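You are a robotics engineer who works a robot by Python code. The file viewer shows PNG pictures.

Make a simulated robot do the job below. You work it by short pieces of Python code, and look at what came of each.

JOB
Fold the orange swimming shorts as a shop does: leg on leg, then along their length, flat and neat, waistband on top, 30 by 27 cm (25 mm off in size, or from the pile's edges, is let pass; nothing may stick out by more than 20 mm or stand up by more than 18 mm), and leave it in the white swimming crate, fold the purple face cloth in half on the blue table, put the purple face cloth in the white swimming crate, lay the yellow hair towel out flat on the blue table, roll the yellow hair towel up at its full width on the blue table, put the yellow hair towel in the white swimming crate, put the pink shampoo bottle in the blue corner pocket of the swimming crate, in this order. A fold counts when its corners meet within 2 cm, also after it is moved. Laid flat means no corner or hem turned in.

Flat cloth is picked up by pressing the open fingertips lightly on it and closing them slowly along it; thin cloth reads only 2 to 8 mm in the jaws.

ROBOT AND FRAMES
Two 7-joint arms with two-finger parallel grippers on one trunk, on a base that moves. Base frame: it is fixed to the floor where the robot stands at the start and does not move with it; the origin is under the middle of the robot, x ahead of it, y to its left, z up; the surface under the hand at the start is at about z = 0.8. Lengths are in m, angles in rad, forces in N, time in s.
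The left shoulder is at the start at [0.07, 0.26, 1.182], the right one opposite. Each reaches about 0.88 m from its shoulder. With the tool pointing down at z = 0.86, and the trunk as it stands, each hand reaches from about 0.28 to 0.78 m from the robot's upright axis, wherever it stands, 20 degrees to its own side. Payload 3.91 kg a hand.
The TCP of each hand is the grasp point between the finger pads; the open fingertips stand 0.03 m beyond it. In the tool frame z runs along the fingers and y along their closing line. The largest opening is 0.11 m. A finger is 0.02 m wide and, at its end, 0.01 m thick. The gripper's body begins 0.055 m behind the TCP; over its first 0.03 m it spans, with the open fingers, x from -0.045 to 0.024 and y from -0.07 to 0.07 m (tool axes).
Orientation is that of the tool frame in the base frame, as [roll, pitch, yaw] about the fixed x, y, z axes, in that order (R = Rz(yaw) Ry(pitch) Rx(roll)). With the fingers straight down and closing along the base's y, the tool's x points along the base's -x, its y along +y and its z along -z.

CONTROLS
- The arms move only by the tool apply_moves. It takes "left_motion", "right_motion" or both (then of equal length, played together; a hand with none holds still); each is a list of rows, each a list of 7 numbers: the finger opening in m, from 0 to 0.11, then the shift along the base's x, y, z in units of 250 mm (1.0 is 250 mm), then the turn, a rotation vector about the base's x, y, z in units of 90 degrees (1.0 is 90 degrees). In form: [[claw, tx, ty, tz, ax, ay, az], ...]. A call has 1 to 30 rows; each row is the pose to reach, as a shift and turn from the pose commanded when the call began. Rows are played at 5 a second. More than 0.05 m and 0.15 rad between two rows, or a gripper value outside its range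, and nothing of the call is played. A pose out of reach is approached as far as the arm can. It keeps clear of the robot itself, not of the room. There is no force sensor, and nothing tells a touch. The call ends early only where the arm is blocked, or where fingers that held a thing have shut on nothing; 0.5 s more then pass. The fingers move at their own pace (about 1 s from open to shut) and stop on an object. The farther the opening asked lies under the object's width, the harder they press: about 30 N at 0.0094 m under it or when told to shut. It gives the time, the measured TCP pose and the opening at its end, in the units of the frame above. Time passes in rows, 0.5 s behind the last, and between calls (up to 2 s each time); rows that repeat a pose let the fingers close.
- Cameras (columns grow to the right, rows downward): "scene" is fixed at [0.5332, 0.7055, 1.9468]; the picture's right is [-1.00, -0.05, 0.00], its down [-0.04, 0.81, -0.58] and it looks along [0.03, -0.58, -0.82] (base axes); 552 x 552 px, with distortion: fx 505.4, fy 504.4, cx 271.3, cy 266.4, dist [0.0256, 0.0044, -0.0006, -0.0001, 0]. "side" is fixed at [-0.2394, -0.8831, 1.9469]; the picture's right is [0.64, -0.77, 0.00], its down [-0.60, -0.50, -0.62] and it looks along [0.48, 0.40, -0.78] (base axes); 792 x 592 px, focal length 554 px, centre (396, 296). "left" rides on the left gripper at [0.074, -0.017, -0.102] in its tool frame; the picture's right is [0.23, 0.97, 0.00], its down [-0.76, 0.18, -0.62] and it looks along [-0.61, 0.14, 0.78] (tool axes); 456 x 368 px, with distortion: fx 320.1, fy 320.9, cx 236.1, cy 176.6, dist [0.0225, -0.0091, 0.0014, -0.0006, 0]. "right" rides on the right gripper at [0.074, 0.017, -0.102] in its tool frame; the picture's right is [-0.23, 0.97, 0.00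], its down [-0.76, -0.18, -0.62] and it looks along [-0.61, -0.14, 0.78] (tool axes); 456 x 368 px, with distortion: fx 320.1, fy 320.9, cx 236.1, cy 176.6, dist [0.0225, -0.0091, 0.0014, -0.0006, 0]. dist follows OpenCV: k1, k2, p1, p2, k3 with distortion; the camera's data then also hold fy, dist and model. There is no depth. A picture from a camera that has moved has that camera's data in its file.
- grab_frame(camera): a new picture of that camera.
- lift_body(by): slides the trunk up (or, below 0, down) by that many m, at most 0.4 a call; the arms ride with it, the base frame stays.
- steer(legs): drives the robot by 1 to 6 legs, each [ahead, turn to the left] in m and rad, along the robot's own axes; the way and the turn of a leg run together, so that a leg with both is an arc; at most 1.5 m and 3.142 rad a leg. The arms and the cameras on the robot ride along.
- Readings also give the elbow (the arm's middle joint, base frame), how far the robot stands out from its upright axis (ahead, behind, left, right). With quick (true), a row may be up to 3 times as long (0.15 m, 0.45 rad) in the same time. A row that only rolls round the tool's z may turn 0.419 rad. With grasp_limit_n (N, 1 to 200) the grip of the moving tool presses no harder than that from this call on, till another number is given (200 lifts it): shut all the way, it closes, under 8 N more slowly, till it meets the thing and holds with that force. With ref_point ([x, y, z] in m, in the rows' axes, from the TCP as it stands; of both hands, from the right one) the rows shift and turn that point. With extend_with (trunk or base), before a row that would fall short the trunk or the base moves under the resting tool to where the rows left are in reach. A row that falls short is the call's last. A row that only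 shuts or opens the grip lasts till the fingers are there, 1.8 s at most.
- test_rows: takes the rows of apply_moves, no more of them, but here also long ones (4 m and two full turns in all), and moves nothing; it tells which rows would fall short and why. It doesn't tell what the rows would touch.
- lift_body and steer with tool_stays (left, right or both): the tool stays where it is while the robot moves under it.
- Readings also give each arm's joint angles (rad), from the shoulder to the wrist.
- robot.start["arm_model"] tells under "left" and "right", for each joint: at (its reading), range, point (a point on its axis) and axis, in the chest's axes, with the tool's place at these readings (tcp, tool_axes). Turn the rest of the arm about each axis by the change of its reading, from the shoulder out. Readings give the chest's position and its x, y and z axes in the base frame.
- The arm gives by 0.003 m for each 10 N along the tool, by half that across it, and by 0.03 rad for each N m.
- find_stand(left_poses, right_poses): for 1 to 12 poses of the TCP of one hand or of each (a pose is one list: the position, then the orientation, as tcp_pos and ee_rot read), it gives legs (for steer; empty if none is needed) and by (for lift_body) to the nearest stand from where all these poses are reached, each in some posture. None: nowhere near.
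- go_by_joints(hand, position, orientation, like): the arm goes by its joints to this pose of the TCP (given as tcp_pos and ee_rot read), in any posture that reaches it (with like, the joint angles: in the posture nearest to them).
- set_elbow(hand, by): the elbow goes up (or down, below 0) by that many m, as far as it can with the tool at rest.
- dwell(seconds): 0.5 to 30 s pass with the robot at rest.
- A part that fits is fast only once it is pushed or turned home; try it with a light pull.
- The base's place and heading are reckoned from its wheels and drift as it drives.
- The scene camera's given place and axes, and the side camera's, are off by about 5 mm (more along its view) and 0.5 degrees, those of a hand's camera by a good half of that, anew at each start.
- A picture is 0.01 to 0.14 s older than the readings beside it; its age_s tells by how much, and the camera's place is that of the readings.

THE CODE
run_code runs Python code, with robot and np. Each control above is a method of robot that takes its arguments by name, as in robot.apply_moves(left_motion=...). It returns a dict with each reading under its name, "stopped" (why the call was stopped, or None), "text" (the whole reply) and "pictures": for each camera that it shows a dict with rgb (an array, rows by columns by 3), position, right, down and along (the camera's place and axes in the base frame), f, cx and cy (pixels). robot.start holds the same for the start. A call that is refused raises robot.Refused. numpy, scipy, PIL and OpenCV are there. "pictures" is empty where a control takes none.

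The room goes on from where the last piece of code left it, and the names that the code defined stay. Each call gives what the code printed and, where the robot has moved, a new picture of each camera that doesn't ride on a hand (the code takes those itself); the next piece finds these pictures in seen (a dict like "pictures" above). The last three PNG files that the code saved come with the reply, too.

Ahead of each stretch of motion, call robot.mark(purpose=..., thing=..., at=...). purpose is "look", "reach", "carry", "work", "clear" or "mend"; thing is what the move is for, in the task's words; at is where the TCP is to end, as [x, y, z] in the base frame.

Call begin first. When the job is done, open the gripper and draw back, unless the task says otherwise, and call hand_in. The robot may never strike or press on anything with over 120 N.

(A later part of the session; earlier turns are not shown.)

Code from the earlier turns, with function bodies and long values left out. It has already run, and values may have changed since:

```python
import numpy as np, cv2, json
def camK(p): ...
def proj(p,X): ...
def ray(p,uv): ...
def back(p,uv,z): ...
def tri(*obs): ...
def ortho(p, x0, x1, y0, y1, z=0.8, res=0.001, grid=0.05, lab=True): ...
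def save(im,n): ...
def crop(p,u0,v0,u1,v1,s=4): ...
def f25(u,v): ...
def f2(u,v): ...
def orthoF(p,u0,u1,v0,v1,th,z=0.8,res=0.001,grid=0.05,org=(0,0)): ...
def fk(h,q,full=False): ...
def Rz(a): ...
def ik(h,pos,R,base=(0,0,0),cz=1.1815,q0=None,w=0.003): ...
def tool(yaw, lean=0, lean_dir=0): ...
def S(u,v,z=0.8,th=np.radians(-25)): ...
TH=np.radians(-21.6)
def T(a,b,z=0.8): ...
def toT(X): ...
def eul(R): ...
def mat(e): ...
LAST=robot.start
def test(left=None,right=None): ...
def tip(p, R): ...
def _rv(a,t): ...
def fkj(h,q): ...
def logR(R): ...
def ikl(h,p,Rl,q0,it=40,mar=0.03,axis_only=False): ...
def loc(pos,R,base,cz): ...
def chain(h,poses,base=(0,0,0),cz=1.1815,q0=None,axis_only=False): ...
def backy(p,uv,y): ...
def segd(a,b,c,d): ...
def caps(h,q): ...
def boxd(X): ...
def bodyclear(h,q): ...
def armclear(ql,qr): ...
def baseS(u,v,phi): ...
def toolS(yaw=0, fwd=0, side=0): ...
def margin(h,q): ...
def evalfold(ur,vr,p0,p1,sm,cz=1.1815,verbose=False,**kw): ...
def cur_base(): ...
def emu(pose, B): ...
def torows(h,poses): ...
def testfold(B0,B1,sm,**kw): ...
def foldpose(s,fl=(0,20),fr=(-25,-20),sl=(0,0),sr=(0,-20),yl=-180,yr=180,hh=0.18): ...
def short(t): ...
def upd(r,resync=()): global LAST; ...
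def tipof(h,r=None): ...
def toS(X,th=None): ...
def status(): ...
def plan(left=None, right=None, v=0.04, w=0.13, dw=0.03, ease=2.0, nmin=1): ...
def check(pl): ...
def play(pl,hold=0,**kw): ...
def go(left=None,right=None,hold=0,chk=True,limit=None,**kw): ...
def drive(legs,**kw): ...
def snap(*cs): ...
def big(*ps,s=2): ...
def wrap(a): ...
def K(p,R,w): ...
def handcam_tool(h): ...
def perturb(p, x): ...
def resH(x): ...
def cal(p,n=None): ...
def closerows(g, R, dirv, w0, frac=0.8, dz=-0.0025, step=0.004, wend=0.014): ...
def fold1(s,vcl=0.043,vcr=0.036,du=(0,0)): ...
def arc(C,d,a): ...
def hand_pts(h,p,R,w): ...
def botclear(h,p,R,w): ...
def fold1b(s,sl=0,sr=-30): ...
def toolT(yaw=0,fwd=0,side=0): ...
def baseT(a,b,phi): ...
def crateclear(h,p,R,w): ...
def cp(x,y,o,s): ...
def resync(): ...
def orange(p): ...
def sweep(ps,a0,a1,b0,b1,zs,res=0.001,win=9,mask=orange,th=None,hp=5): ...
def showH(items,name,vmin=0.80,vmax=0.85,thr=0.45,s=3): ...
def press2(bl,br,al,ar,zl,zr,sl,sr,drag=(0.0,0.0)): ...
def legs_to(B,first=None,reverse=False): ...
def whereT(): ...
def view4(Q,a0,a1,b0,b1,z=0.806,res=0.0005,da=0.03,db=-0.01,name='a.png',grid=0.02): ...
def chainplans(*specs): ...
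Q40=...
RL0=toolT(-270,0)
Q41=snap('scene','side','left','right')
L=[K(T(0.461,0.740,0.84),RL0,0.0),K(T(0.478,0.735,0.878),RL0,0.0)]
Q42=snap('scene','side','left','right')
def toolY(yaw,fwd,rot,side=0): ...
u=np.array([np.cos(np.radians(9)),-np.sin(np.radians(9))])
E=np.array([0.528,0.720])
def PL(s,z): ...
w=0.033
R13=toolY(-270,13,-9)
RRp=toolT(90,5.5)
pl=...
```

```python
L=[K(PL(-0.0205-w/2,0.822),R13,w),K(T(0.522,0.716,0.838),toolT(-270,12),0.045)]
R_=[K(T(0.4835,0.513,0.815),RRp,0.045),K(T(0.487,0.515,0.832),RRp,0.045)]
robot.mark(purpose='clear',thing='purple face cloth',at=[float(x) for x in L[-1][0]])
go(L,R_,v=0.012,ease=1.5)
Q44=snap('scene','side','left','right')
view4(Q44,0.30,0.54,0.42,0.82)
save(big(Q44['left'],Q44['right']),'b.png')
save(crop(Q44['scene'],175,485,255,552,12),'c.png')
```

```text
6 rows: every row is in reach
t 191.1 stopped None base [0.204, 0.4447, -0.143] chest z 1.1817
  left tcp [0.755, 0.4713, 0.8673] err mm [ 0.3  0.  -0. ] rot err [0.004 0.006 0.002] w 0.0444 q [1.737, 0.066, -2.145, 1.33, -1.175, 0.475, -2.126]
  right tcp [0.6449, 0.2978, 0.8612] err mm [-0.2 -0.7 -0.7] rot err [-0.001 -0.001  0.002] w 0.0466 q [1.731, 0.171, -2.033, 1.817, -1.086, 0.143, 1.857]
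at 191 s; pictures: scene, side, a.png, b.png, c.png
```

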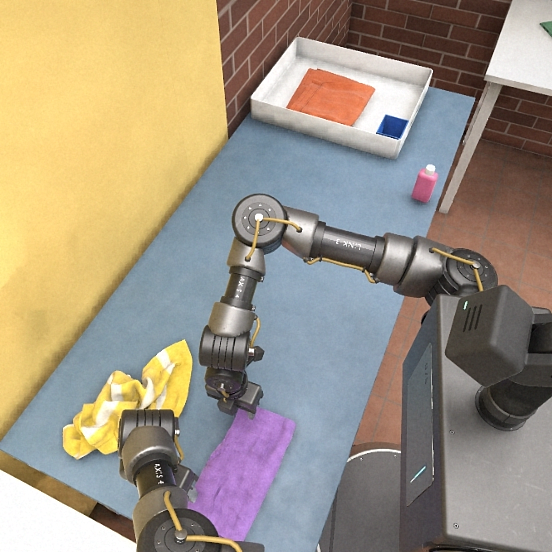

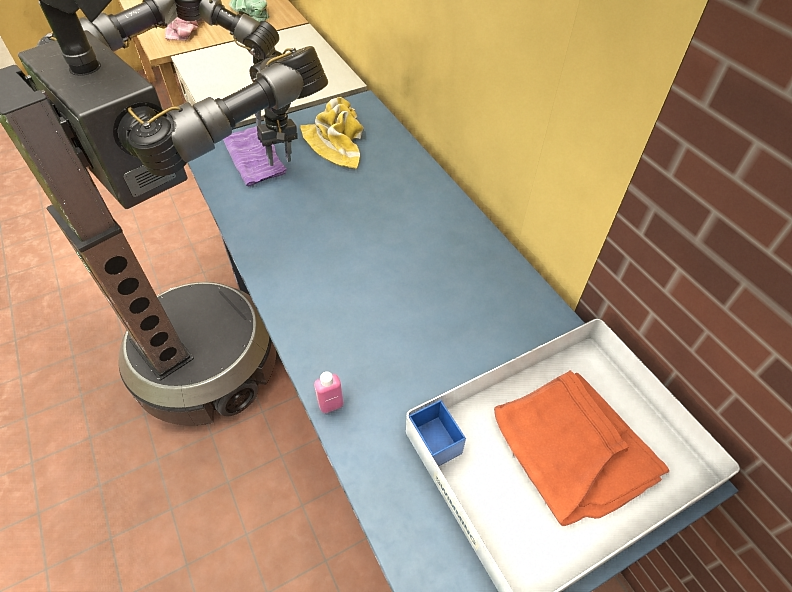

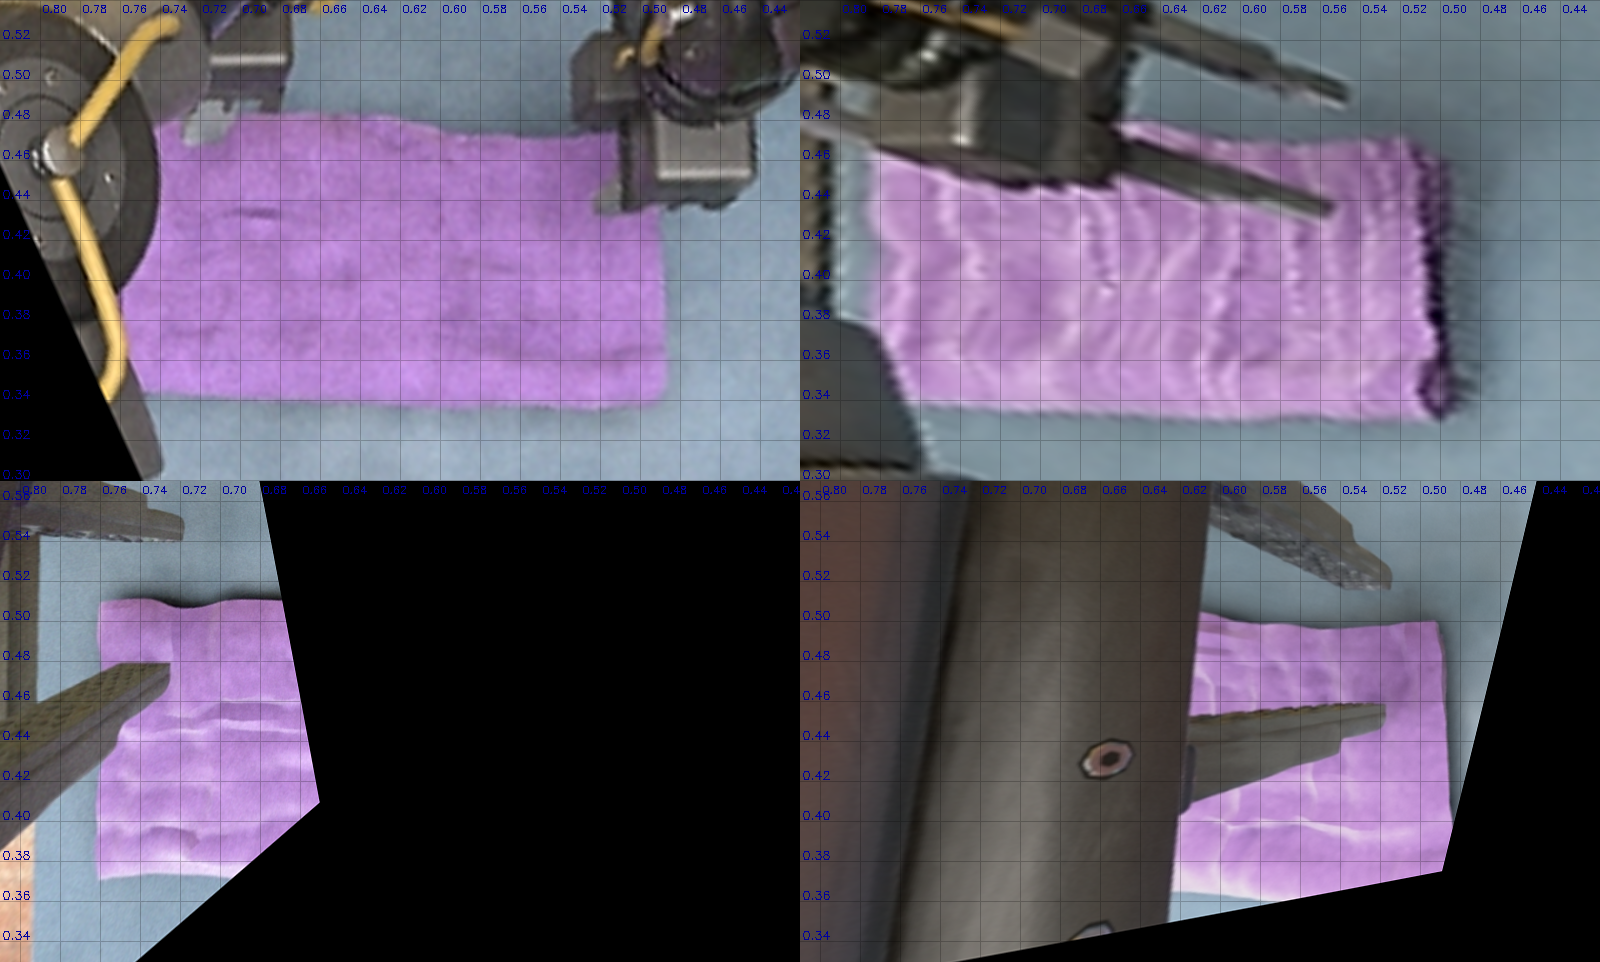

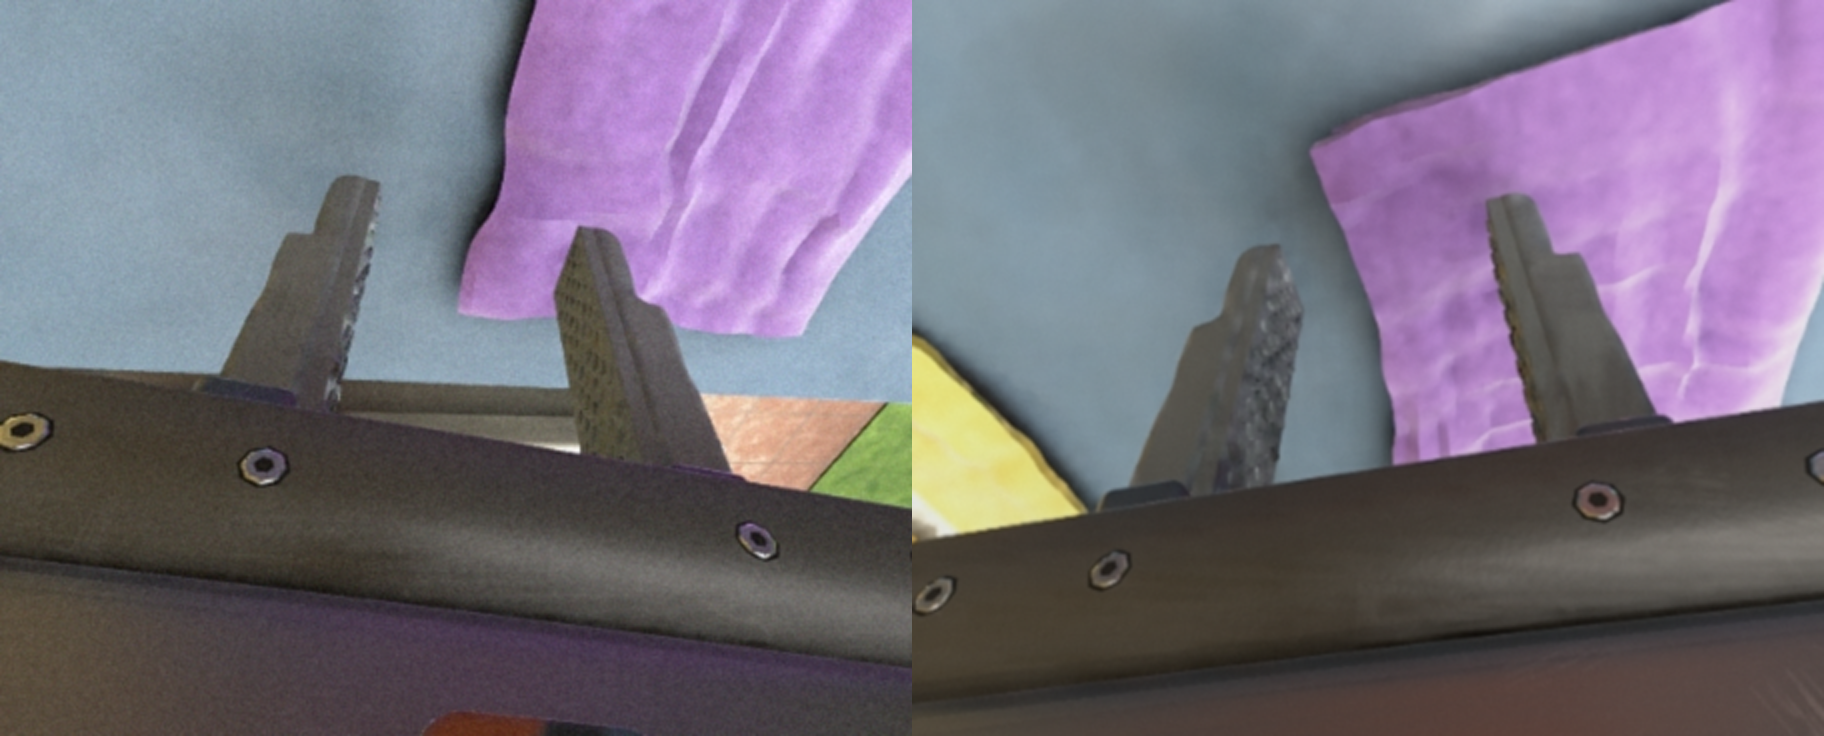

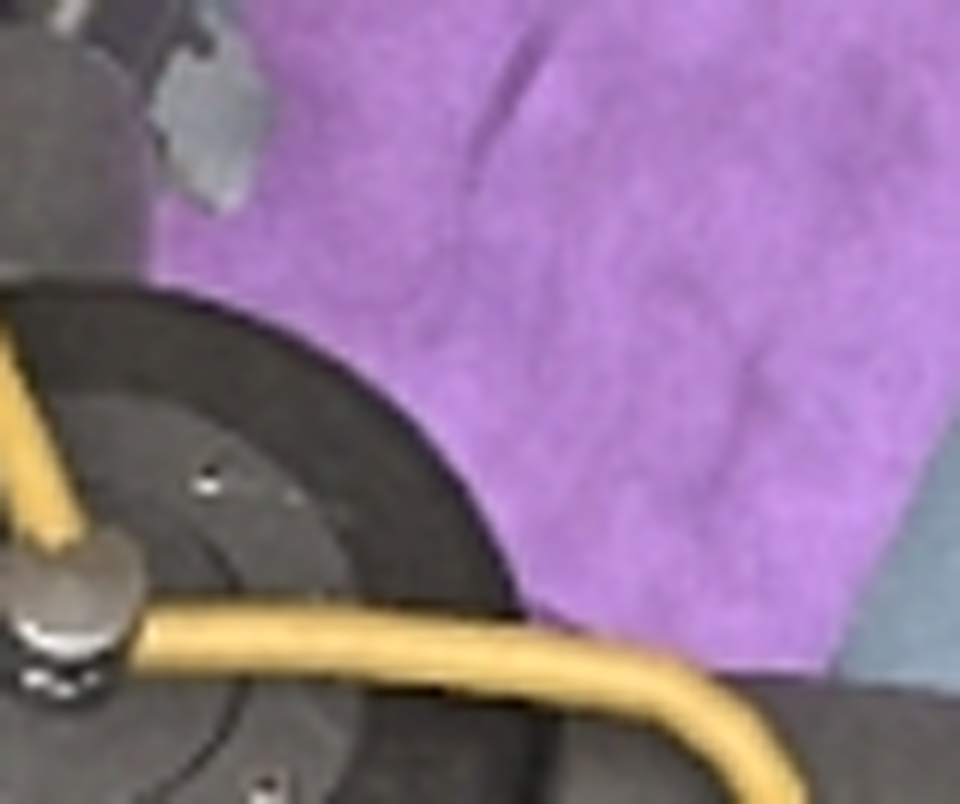

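```python
RLm=toolT(-270,-6); RRm=toolT(90,-6); w=0.044
gl=T(0.372+0.014,0.743,0.8033); gr=T(0.364+0.014,0.499,0.8033); da=T(1,0,0)-T(0,0,0)
pl=chainplans(([K(T(0.44,0.735,0.846),toolT(-270,2),w),K(gl+[0,0,0.03],RLm,w)],[K(T(0.425,0.505,0.846),toolT(90,-1),w),K(gr+[0,0,0.03],RRm,w)],dict(v=0.028,ease=1.5)))
if check(pl):
    robot.mark(purpose='mend',thing='purple face cloth',at=[float(x) for x in tip(gl,RLm)])
    play(pl)
    Q45=snap('scene','side','left','right')
    view4(Q45,0.30,0.54,0.42,0.82)
    save(big(Q45['left'],Q45['right']),'b.png')
```

```text
7 rows: every row is in reach
t 193.0 stopped None base [0.204, 0.4447, -0.143] chest z 1.181
  left tcp [0.6289, 0.5499, 0.8635] err mm [-0.6  0.   0.4] rot err [-0.003 -0.001  0.002] w 0.0444 q [1.765, 0.38, -2.089, 2.264, -1.11, -0.239, -1.569]
  right tcp [0.5328, 0.3254, 0.8629] err mm [ 0.6 -0.6 -0.2] rot err [ 0.007 -0.001 -0.   ] w 0.0437 q [1.751, -0.012, -2.021, 2.295, -1.185, -0.222, 2.478]
at 193 s; pictures: scene, side, a.png, b.png
```

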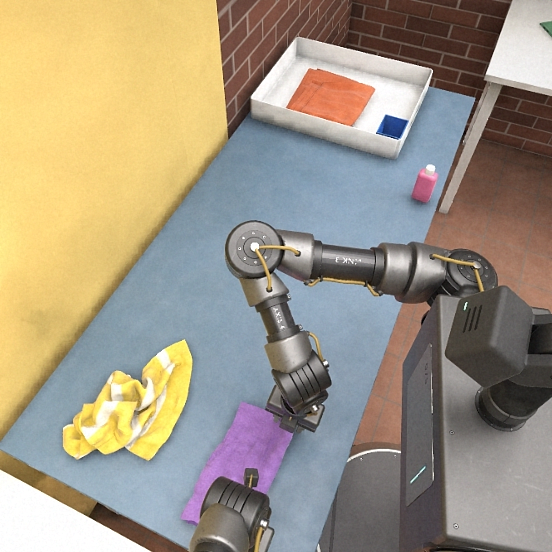

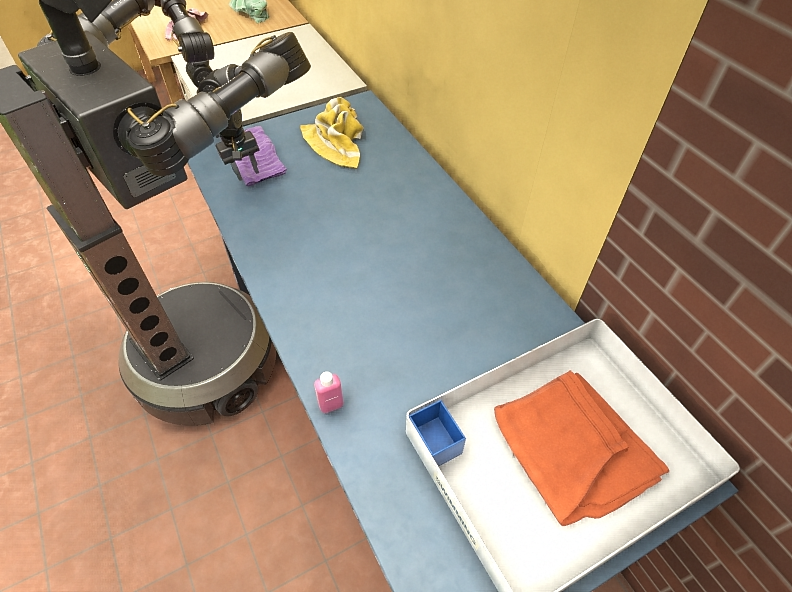

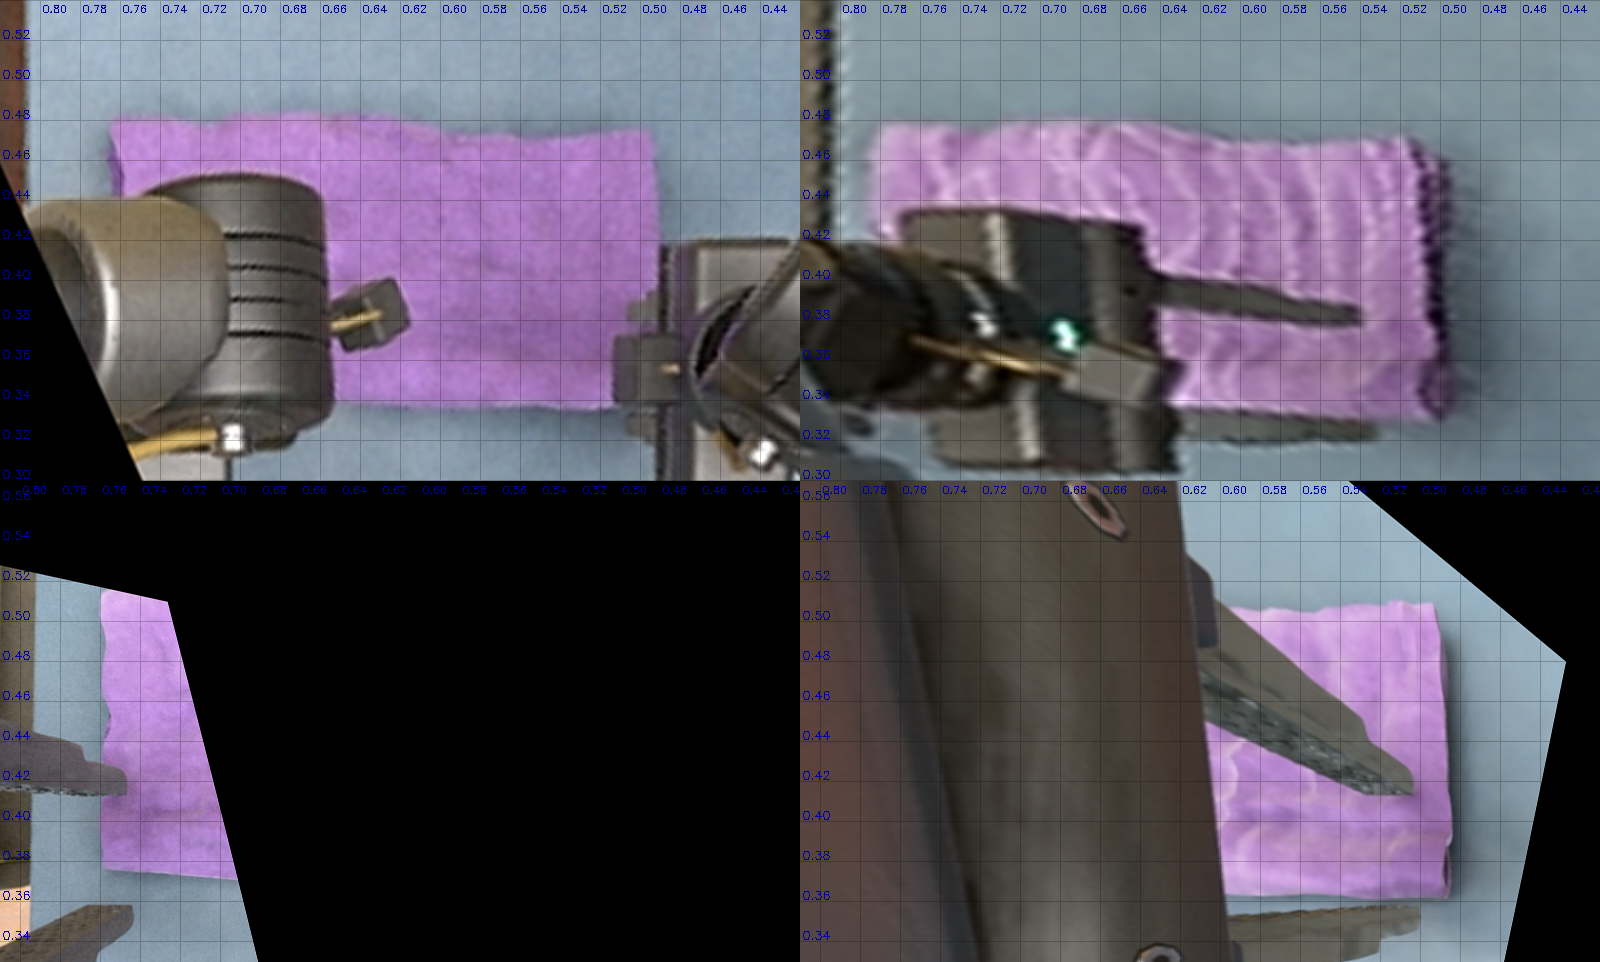

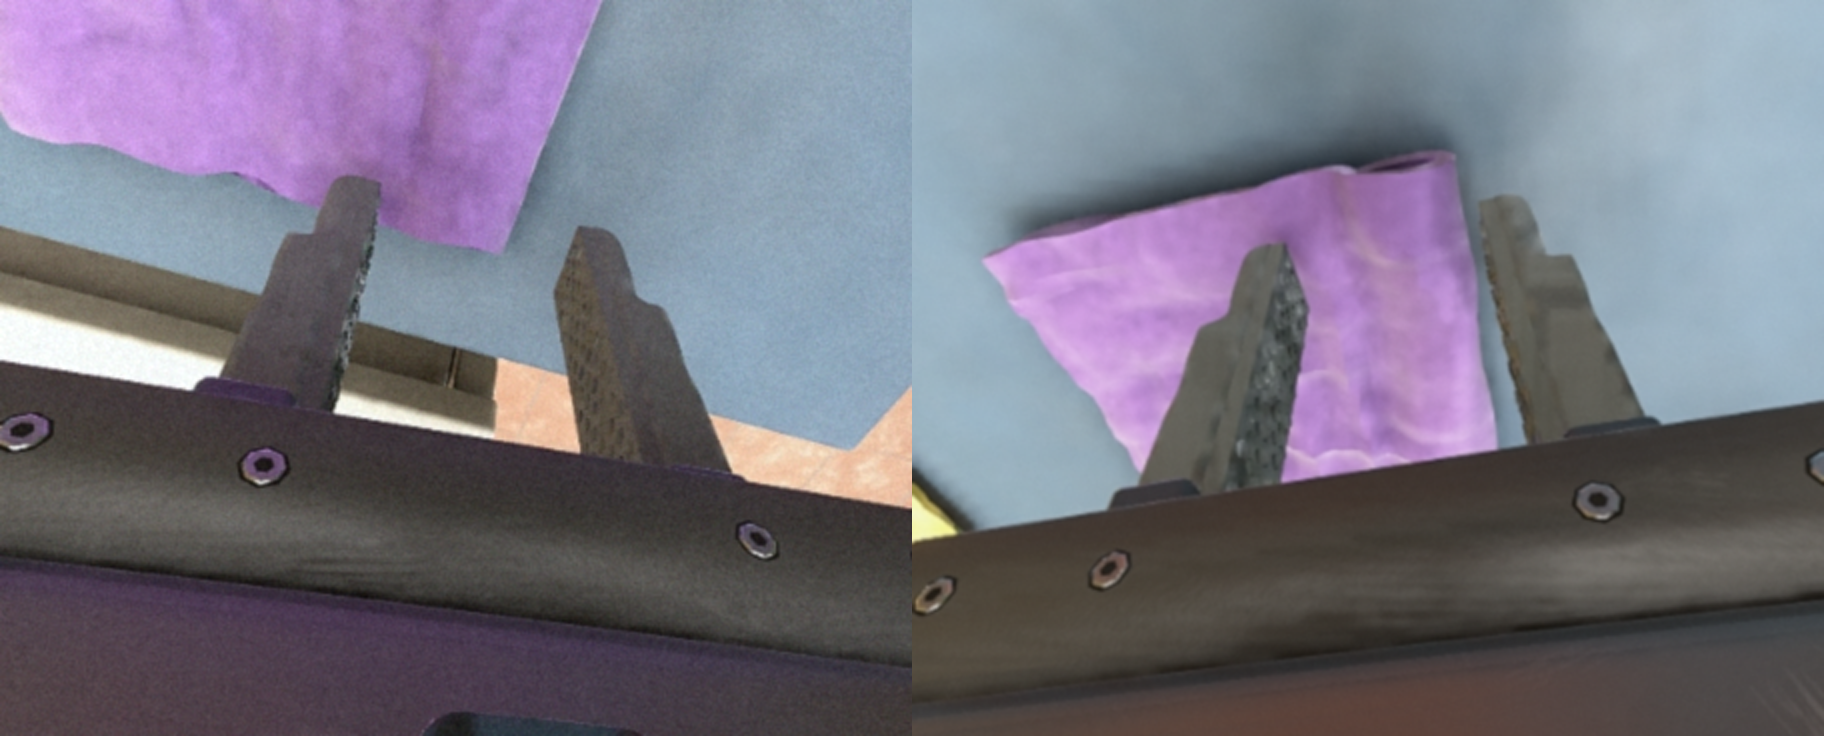

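```python
def avg(cam,n=6):
    ps=[robot.grab_frame(camera=cam)['pictures'][cam] for _ in range(n)]
    p=dict(ps[-1]); p['name']=cam; p['rgb']=np.mean([q['rgb'].astype(np.float32) for q in ps],0).round().astype(np.uint8); return p
sc=avg('scene'); sd=avg('side')
def stretch(im,lo=1,hi=99):
    g=im.astype(np.float32); a,b=np.percentile(g,lo,axis=(0,1)),np.percentile(g,hi,axis=(0,1)); return np.clip((g-a)/(b-a)*255,0,255).astype(np.uint8)
a=orthoF(sc,0.43,0.50,0.72,0.79,TH,0.806,0.0001,0.01); b=orthoF(sc,0.43,0.50,0.47,0.54,TH,0.806,0.0001,0.01)
save(np.hstack([a,b[:a.shape[0]]]),'a.png')
save(np.hstack([crop(sc,172,497,208,533,20),crop(sd,268,156,304,192,20)]),'b.png')
print(LAST['t'])
```

```text
193.0
at 193 s; pictures: a.png, b.png
```

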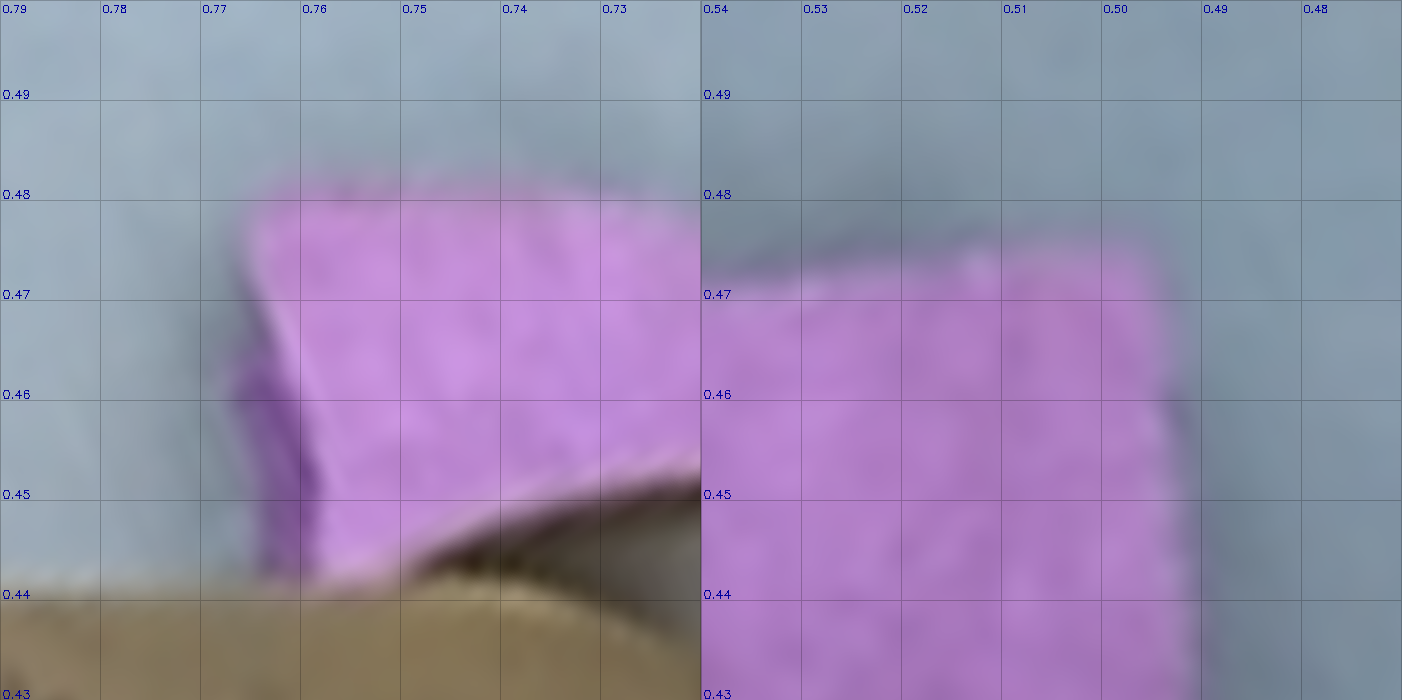

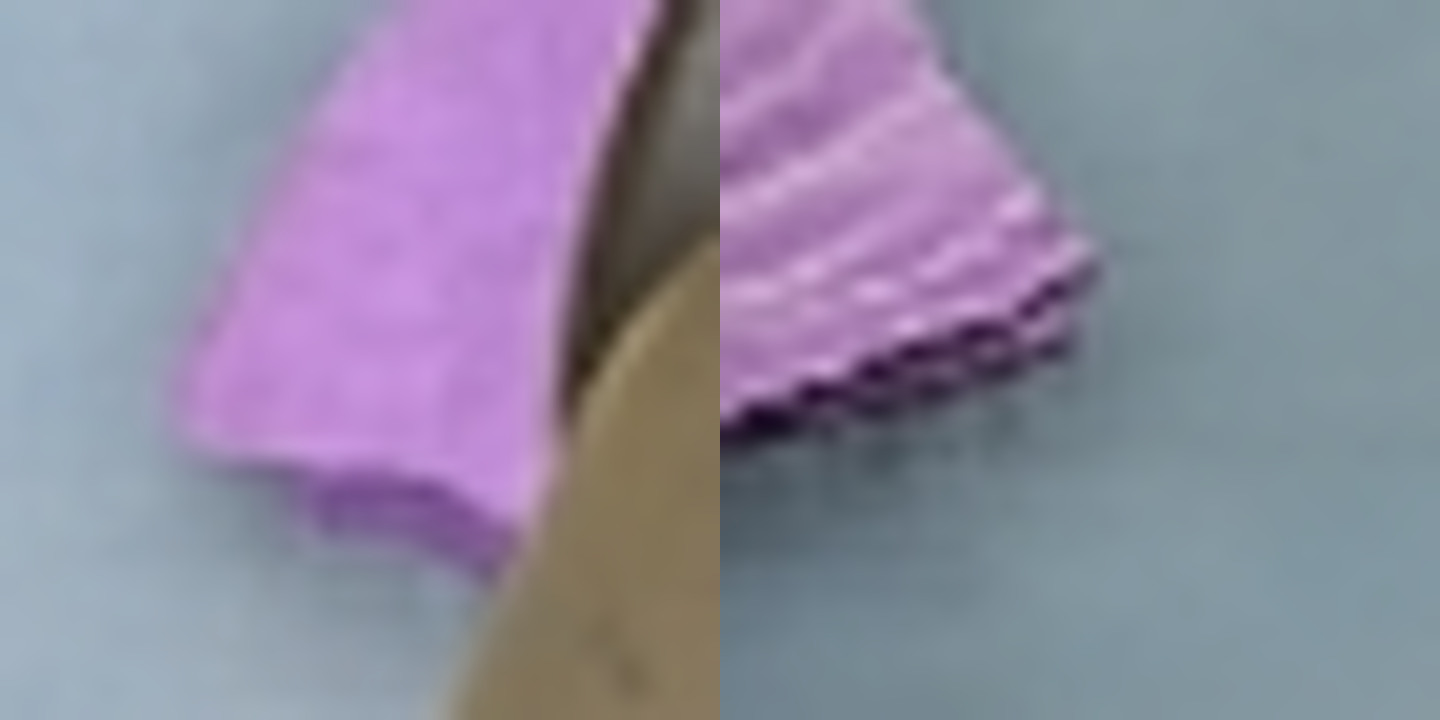

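```python
gl=T(0.389,0.743,0.8033); gr=T(0.376,0.500,0.8033); w=0.044
pl=chainplans(([K(gl+[0,0,-0.0022],RLm,w)],[K(gr+[0,0,-0.0022],RRm,w)],dict(v=0.012,ease=1.5)))
pl['left']+=closerows(gl,RLm,da,w,frac=1.0,dz=-0.0022,step=0.005,wend=0.018)
pl['right']+=closerows(gr,RRm,da,w,frac=1.0,dz=-0.0022,step=0.005,wend=0.018)
pl['left'][-2]=K(T(0.4035,0.743,0.8022),RLm,0.0); pl['right'][-2]=K(T(0.3905,0.500,0.8022),RRm,0.0)
pl['left'][-1]=K(T(0.405,0.743,0.8026),RLm,0.0); pl['right'][-1]=K(T(0.392,0.500,0.8026),RRm,0.0)
if check(pl):
    robot.mark(purpose='reach',thing='purple face cloth',at=[float(x) for x in pl['left'][-1][0]])
    play(pl)
    Q46=snap('left','right')
    save(big(Q46['left'],Q46['right']),'b.png')
```

```text
12 rows: every row is in reach
t 195.9 stopped None base [0.2039, 0.4447, -0.143] chest z 1.1816
  left tcp [0.6454, 0.5432, 0.835] err mm [-1.8  0.3  2.6] rot err [-0.005 -0.003 -0.   ] w 0.0085 q [1.691, 0.374, -2.101, 2.149, -1.082, -0.269, -1.672]
  right tcp [0.5438, 0.322, 0.8353] err mm [-1.8  0.3  2.9] rot err [ 0.003 -0.006  0.007] w 0.0083 q [1.693, -0.003, -2.082, 2.218, -1.159, -0.276, 2.386]
at 196 s; pictures: scene, side, b.png
```

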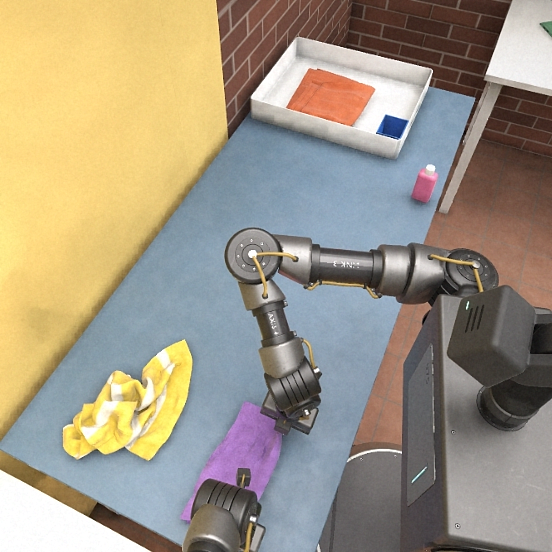

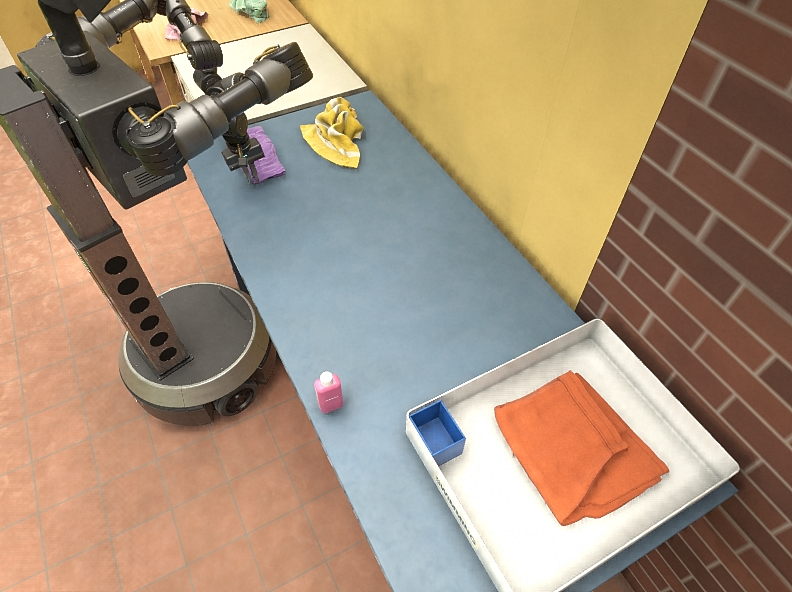

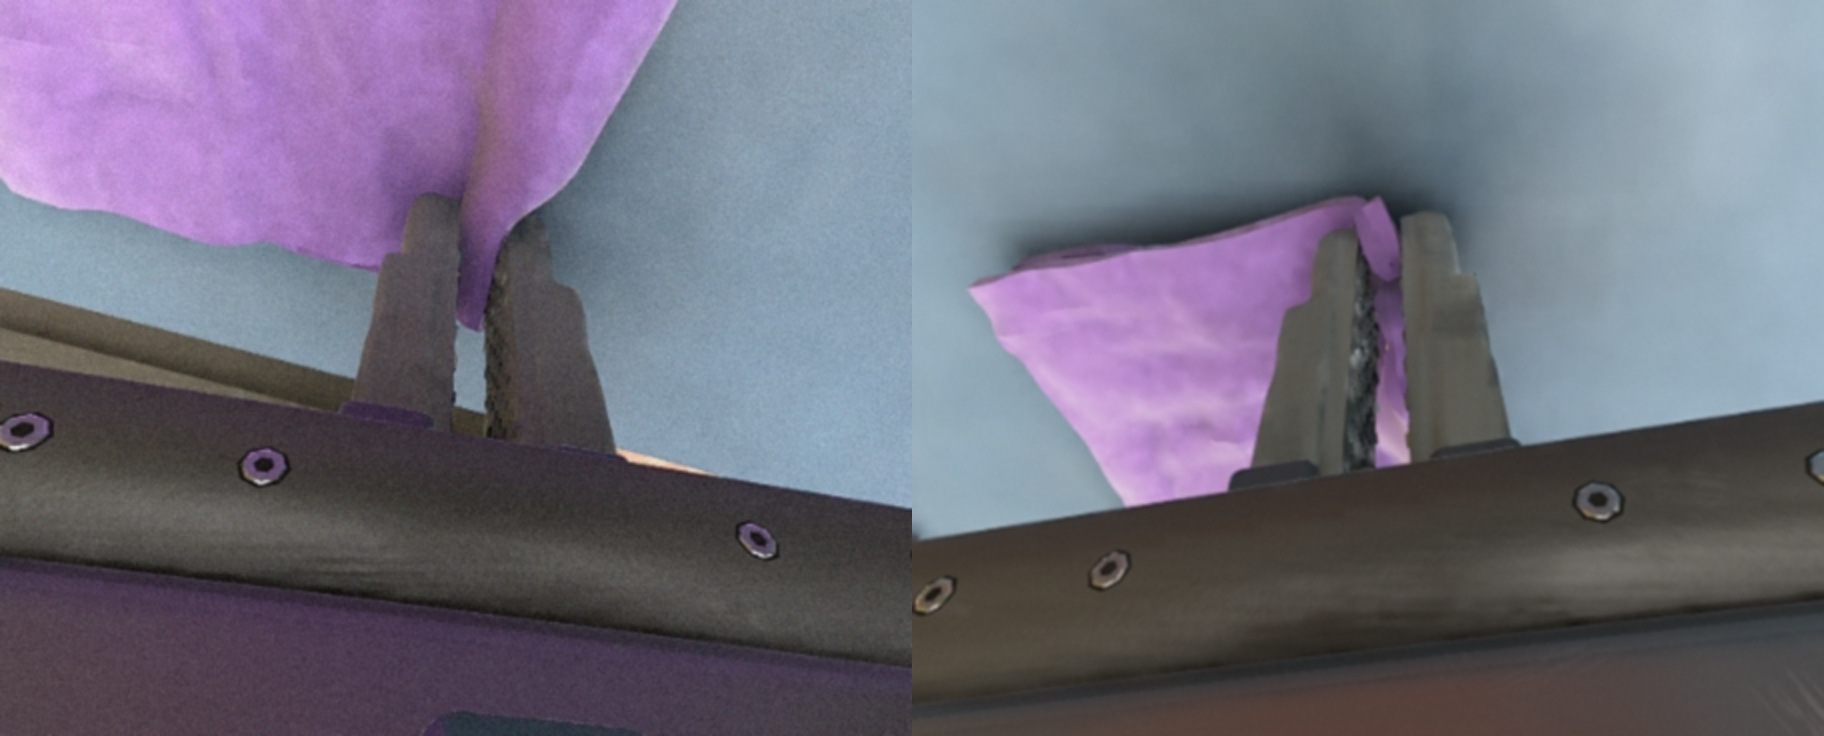

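```python
sc=Q45['scene']
ft=back(sc,(443.5,211),0.0); print('leg foot',toT(ft).round(3))
for z in (0.7,0.8,0.9,1.0): print(z,toT(back(sc,(486,77),z)).round(3),toT(back(sc,(497,87),z)).round(3))
# crate close-up
a=orthoF(Q45['side'],0.36,0.62,-0.90,-0.44,TH,0.806,0.0005,0.02); b=orthoF(Q45['side'],0.36,0.62,-0.90,-0.44,TH,0.877,0.0005,0.02)
save(np.vstack([a,b]),'a.png')
B=baseT(0.0,-0.5,-22)
for lean in (0,10,18):
  keys=[(0.40,1.04,0),(0.42,1.0,0),(0.42,0.925,0),(0.45,0.875,lean*0.5),(0.485,0.835,lean),(0.51,0.82,lean)]
  L=[emu(K(T(a,-0.587,z),toolT(-270,f),0),B) for a,z,f in keys]; R_=[emu(K(T(a,-0.83,z),toolT(90,f),0),B) for a,z,f in keys]
  print(lean,short(test(L,R_)['text']),[crateclear('left',*K(T(a,-0.587,z),toolT(-270,f),0.008)) for a,z,f in keys],[crateclear('right',*K(T(a,-0.83,z),toolT(90,f),0.008)) for a,z,f in keys])
```

```text
leg foot [ 0.148 -1.082  0.   ]
0.7 [ 0.195 -1.174  0.7  ] [ 0.142 -1.125  0.7  ]
0.8 [ 0.198 -1.012  0.8  ] [ 0.15  -0.966  0.8  ]
0.9 [ 0.201 -0.849  0.9  ] [ 0.157 -0.808  0.9  ]
1.0 [ 0.205 -0.687  1.   ] [ 0.165 -0.649  1.   ]
0 every row is in reach [0.162, 0.123, 0.051, 0.019, 0.017, 0.027] [0.162, 0.124, 0.051, 0.022, 0.02, 0.02]
10 every row is in reach [0.162, 0.123, 0.051, 0.019, 0.018, 0.035] [0.162, 0.124, 0.051, 0.022, 0.02, 0.016]
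18 right hand would fall short: row 6 (row 6: joint 3 at its end ; short by 0.004 m and 0.0 rad; another posture of the arm reaches the last pose) [0.162, 0.123, 0.051, 0.019, 0.02, 0.039] [0.162, 0.124, 0.051, 0.022, 0.018, 0.008]
at 196 s; pictures: scene, side, a.png
```

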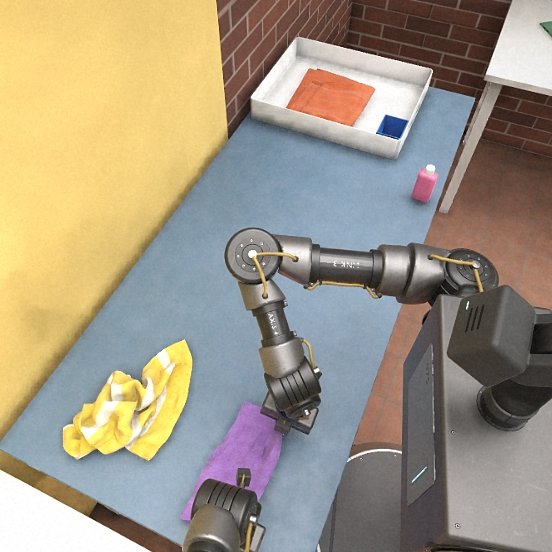

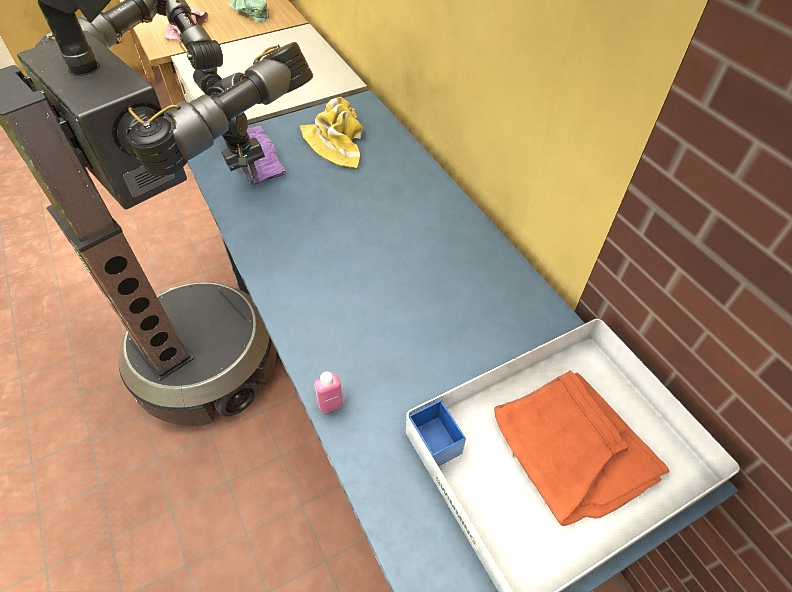

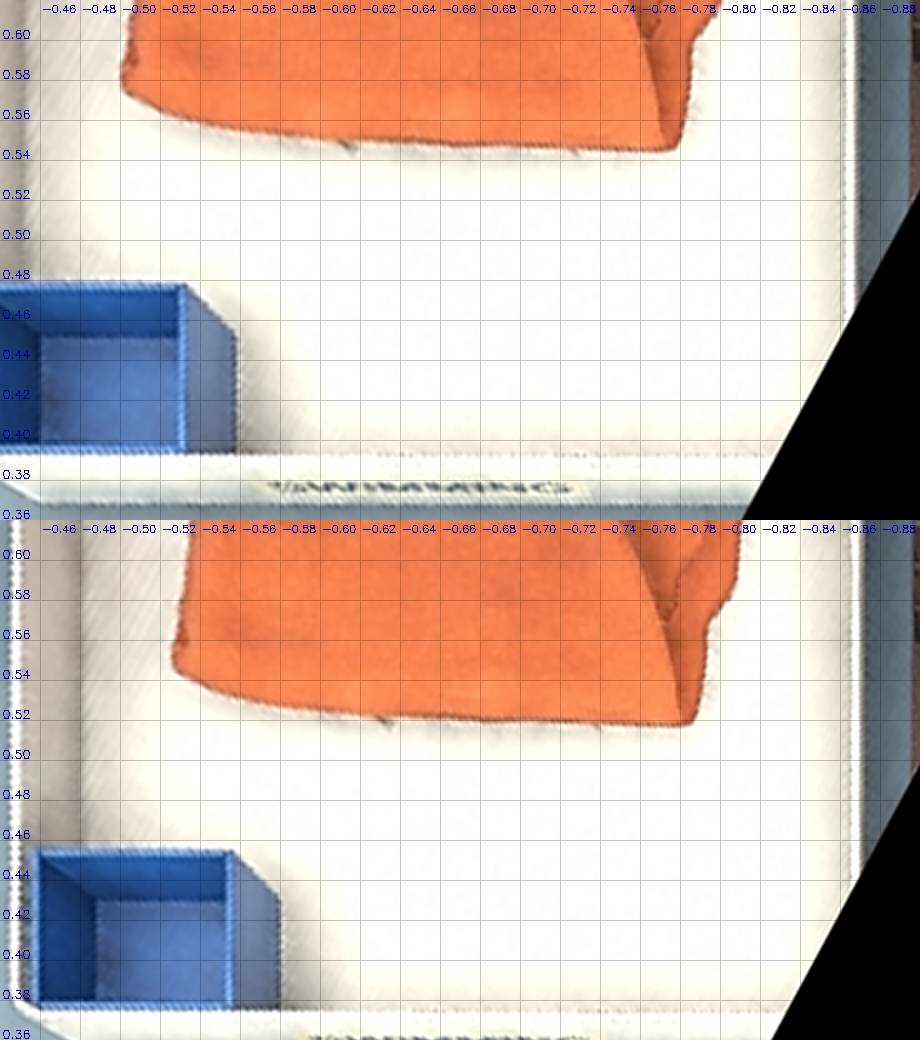

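```python
B=baseT(0.0,-0.5,-22)
cl=emu(K(T(0.40,-0.587,1.04),toolT(-270,0),0.0),B); cr=emu(K(T(0.40,-0.8305,1.04),toolT(90,0),0.0),B)
tl=toT(cl[0]+0.03*cl[1][:,2]); tr=toT(cr[0]+0.03*cr[1][:,2]); mid=(tl+tr)/2; ang=np.degrees(np.arctan2(-(tl-tr)[0],(tl-tr)[1])); print(tl,tr,ang)
def pair(a,b,z,rot,fwd,sp,w=0.0,side=0):
    d=np.array([-np.sin(np.radians(rot)),np.cos(np.radians(rot))])*sp/2
    return K(T(a+d[0],b+d[1],z),toolY(-270,fwd,rot,side),w),K(T(a-d[0],b-d[1],z),toolY(90,fwd,rot,-side),w)
ks=[pair(0.404,0.6215,0.83,-3,-5,0.2435),pair(0.425,0.615,0.89,-1,-2,0.2435),pair(0.445,0.60,0.95,6,0,0.2435),pair(0.462,0.575,1.0,20,0,0.2435),pair(mid[0],mid[1],1.04,ang,0,0.2435)]
L=[k[0] for k in ks]; R_=[k[1] for k in ks]
robot.mark(purpose='carry',thing='purple face cloth',at=[float(x) for x in R_[-1][0]])
go(L,R_,v=0.026,w=0.09)
Q47=snap('scene','side','left','right')
save(big(Q47['left'],Q47['right']),'b.png'); save(crop(Q47['side'],215,70,335,190,7),'c.png')
```

```text
[0.402 0.649 1.04 ] [0.543 0.451 1.04 ] 35.40670352962925
15 rows: every row is in reach
t 199.3 stopped None base [0.204, 0.4447, -0.143] chest z 1.182
  left tcp [0.6134, 0.4555, 1.0698] err mm [ 0.3 -0.2 -0.2] rot err [ 0.003 -0.001 -0.   ] w 0.0081 q [2.15, 0.209, -1.74, 2.101, -1.239, 0.464, -0.838]
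  right tcp [0.6712, 0.2188, 1.07] err mm [-0.  -0.4 -0. ] rot err [ 0.004 -0.001  0.004] w 0.0054 q [2.187, 0.354, -1.983, 1.873, -1.22, 0.496, 1.1]
at 201 s; pictures: scene, side, b.png, c.png
```

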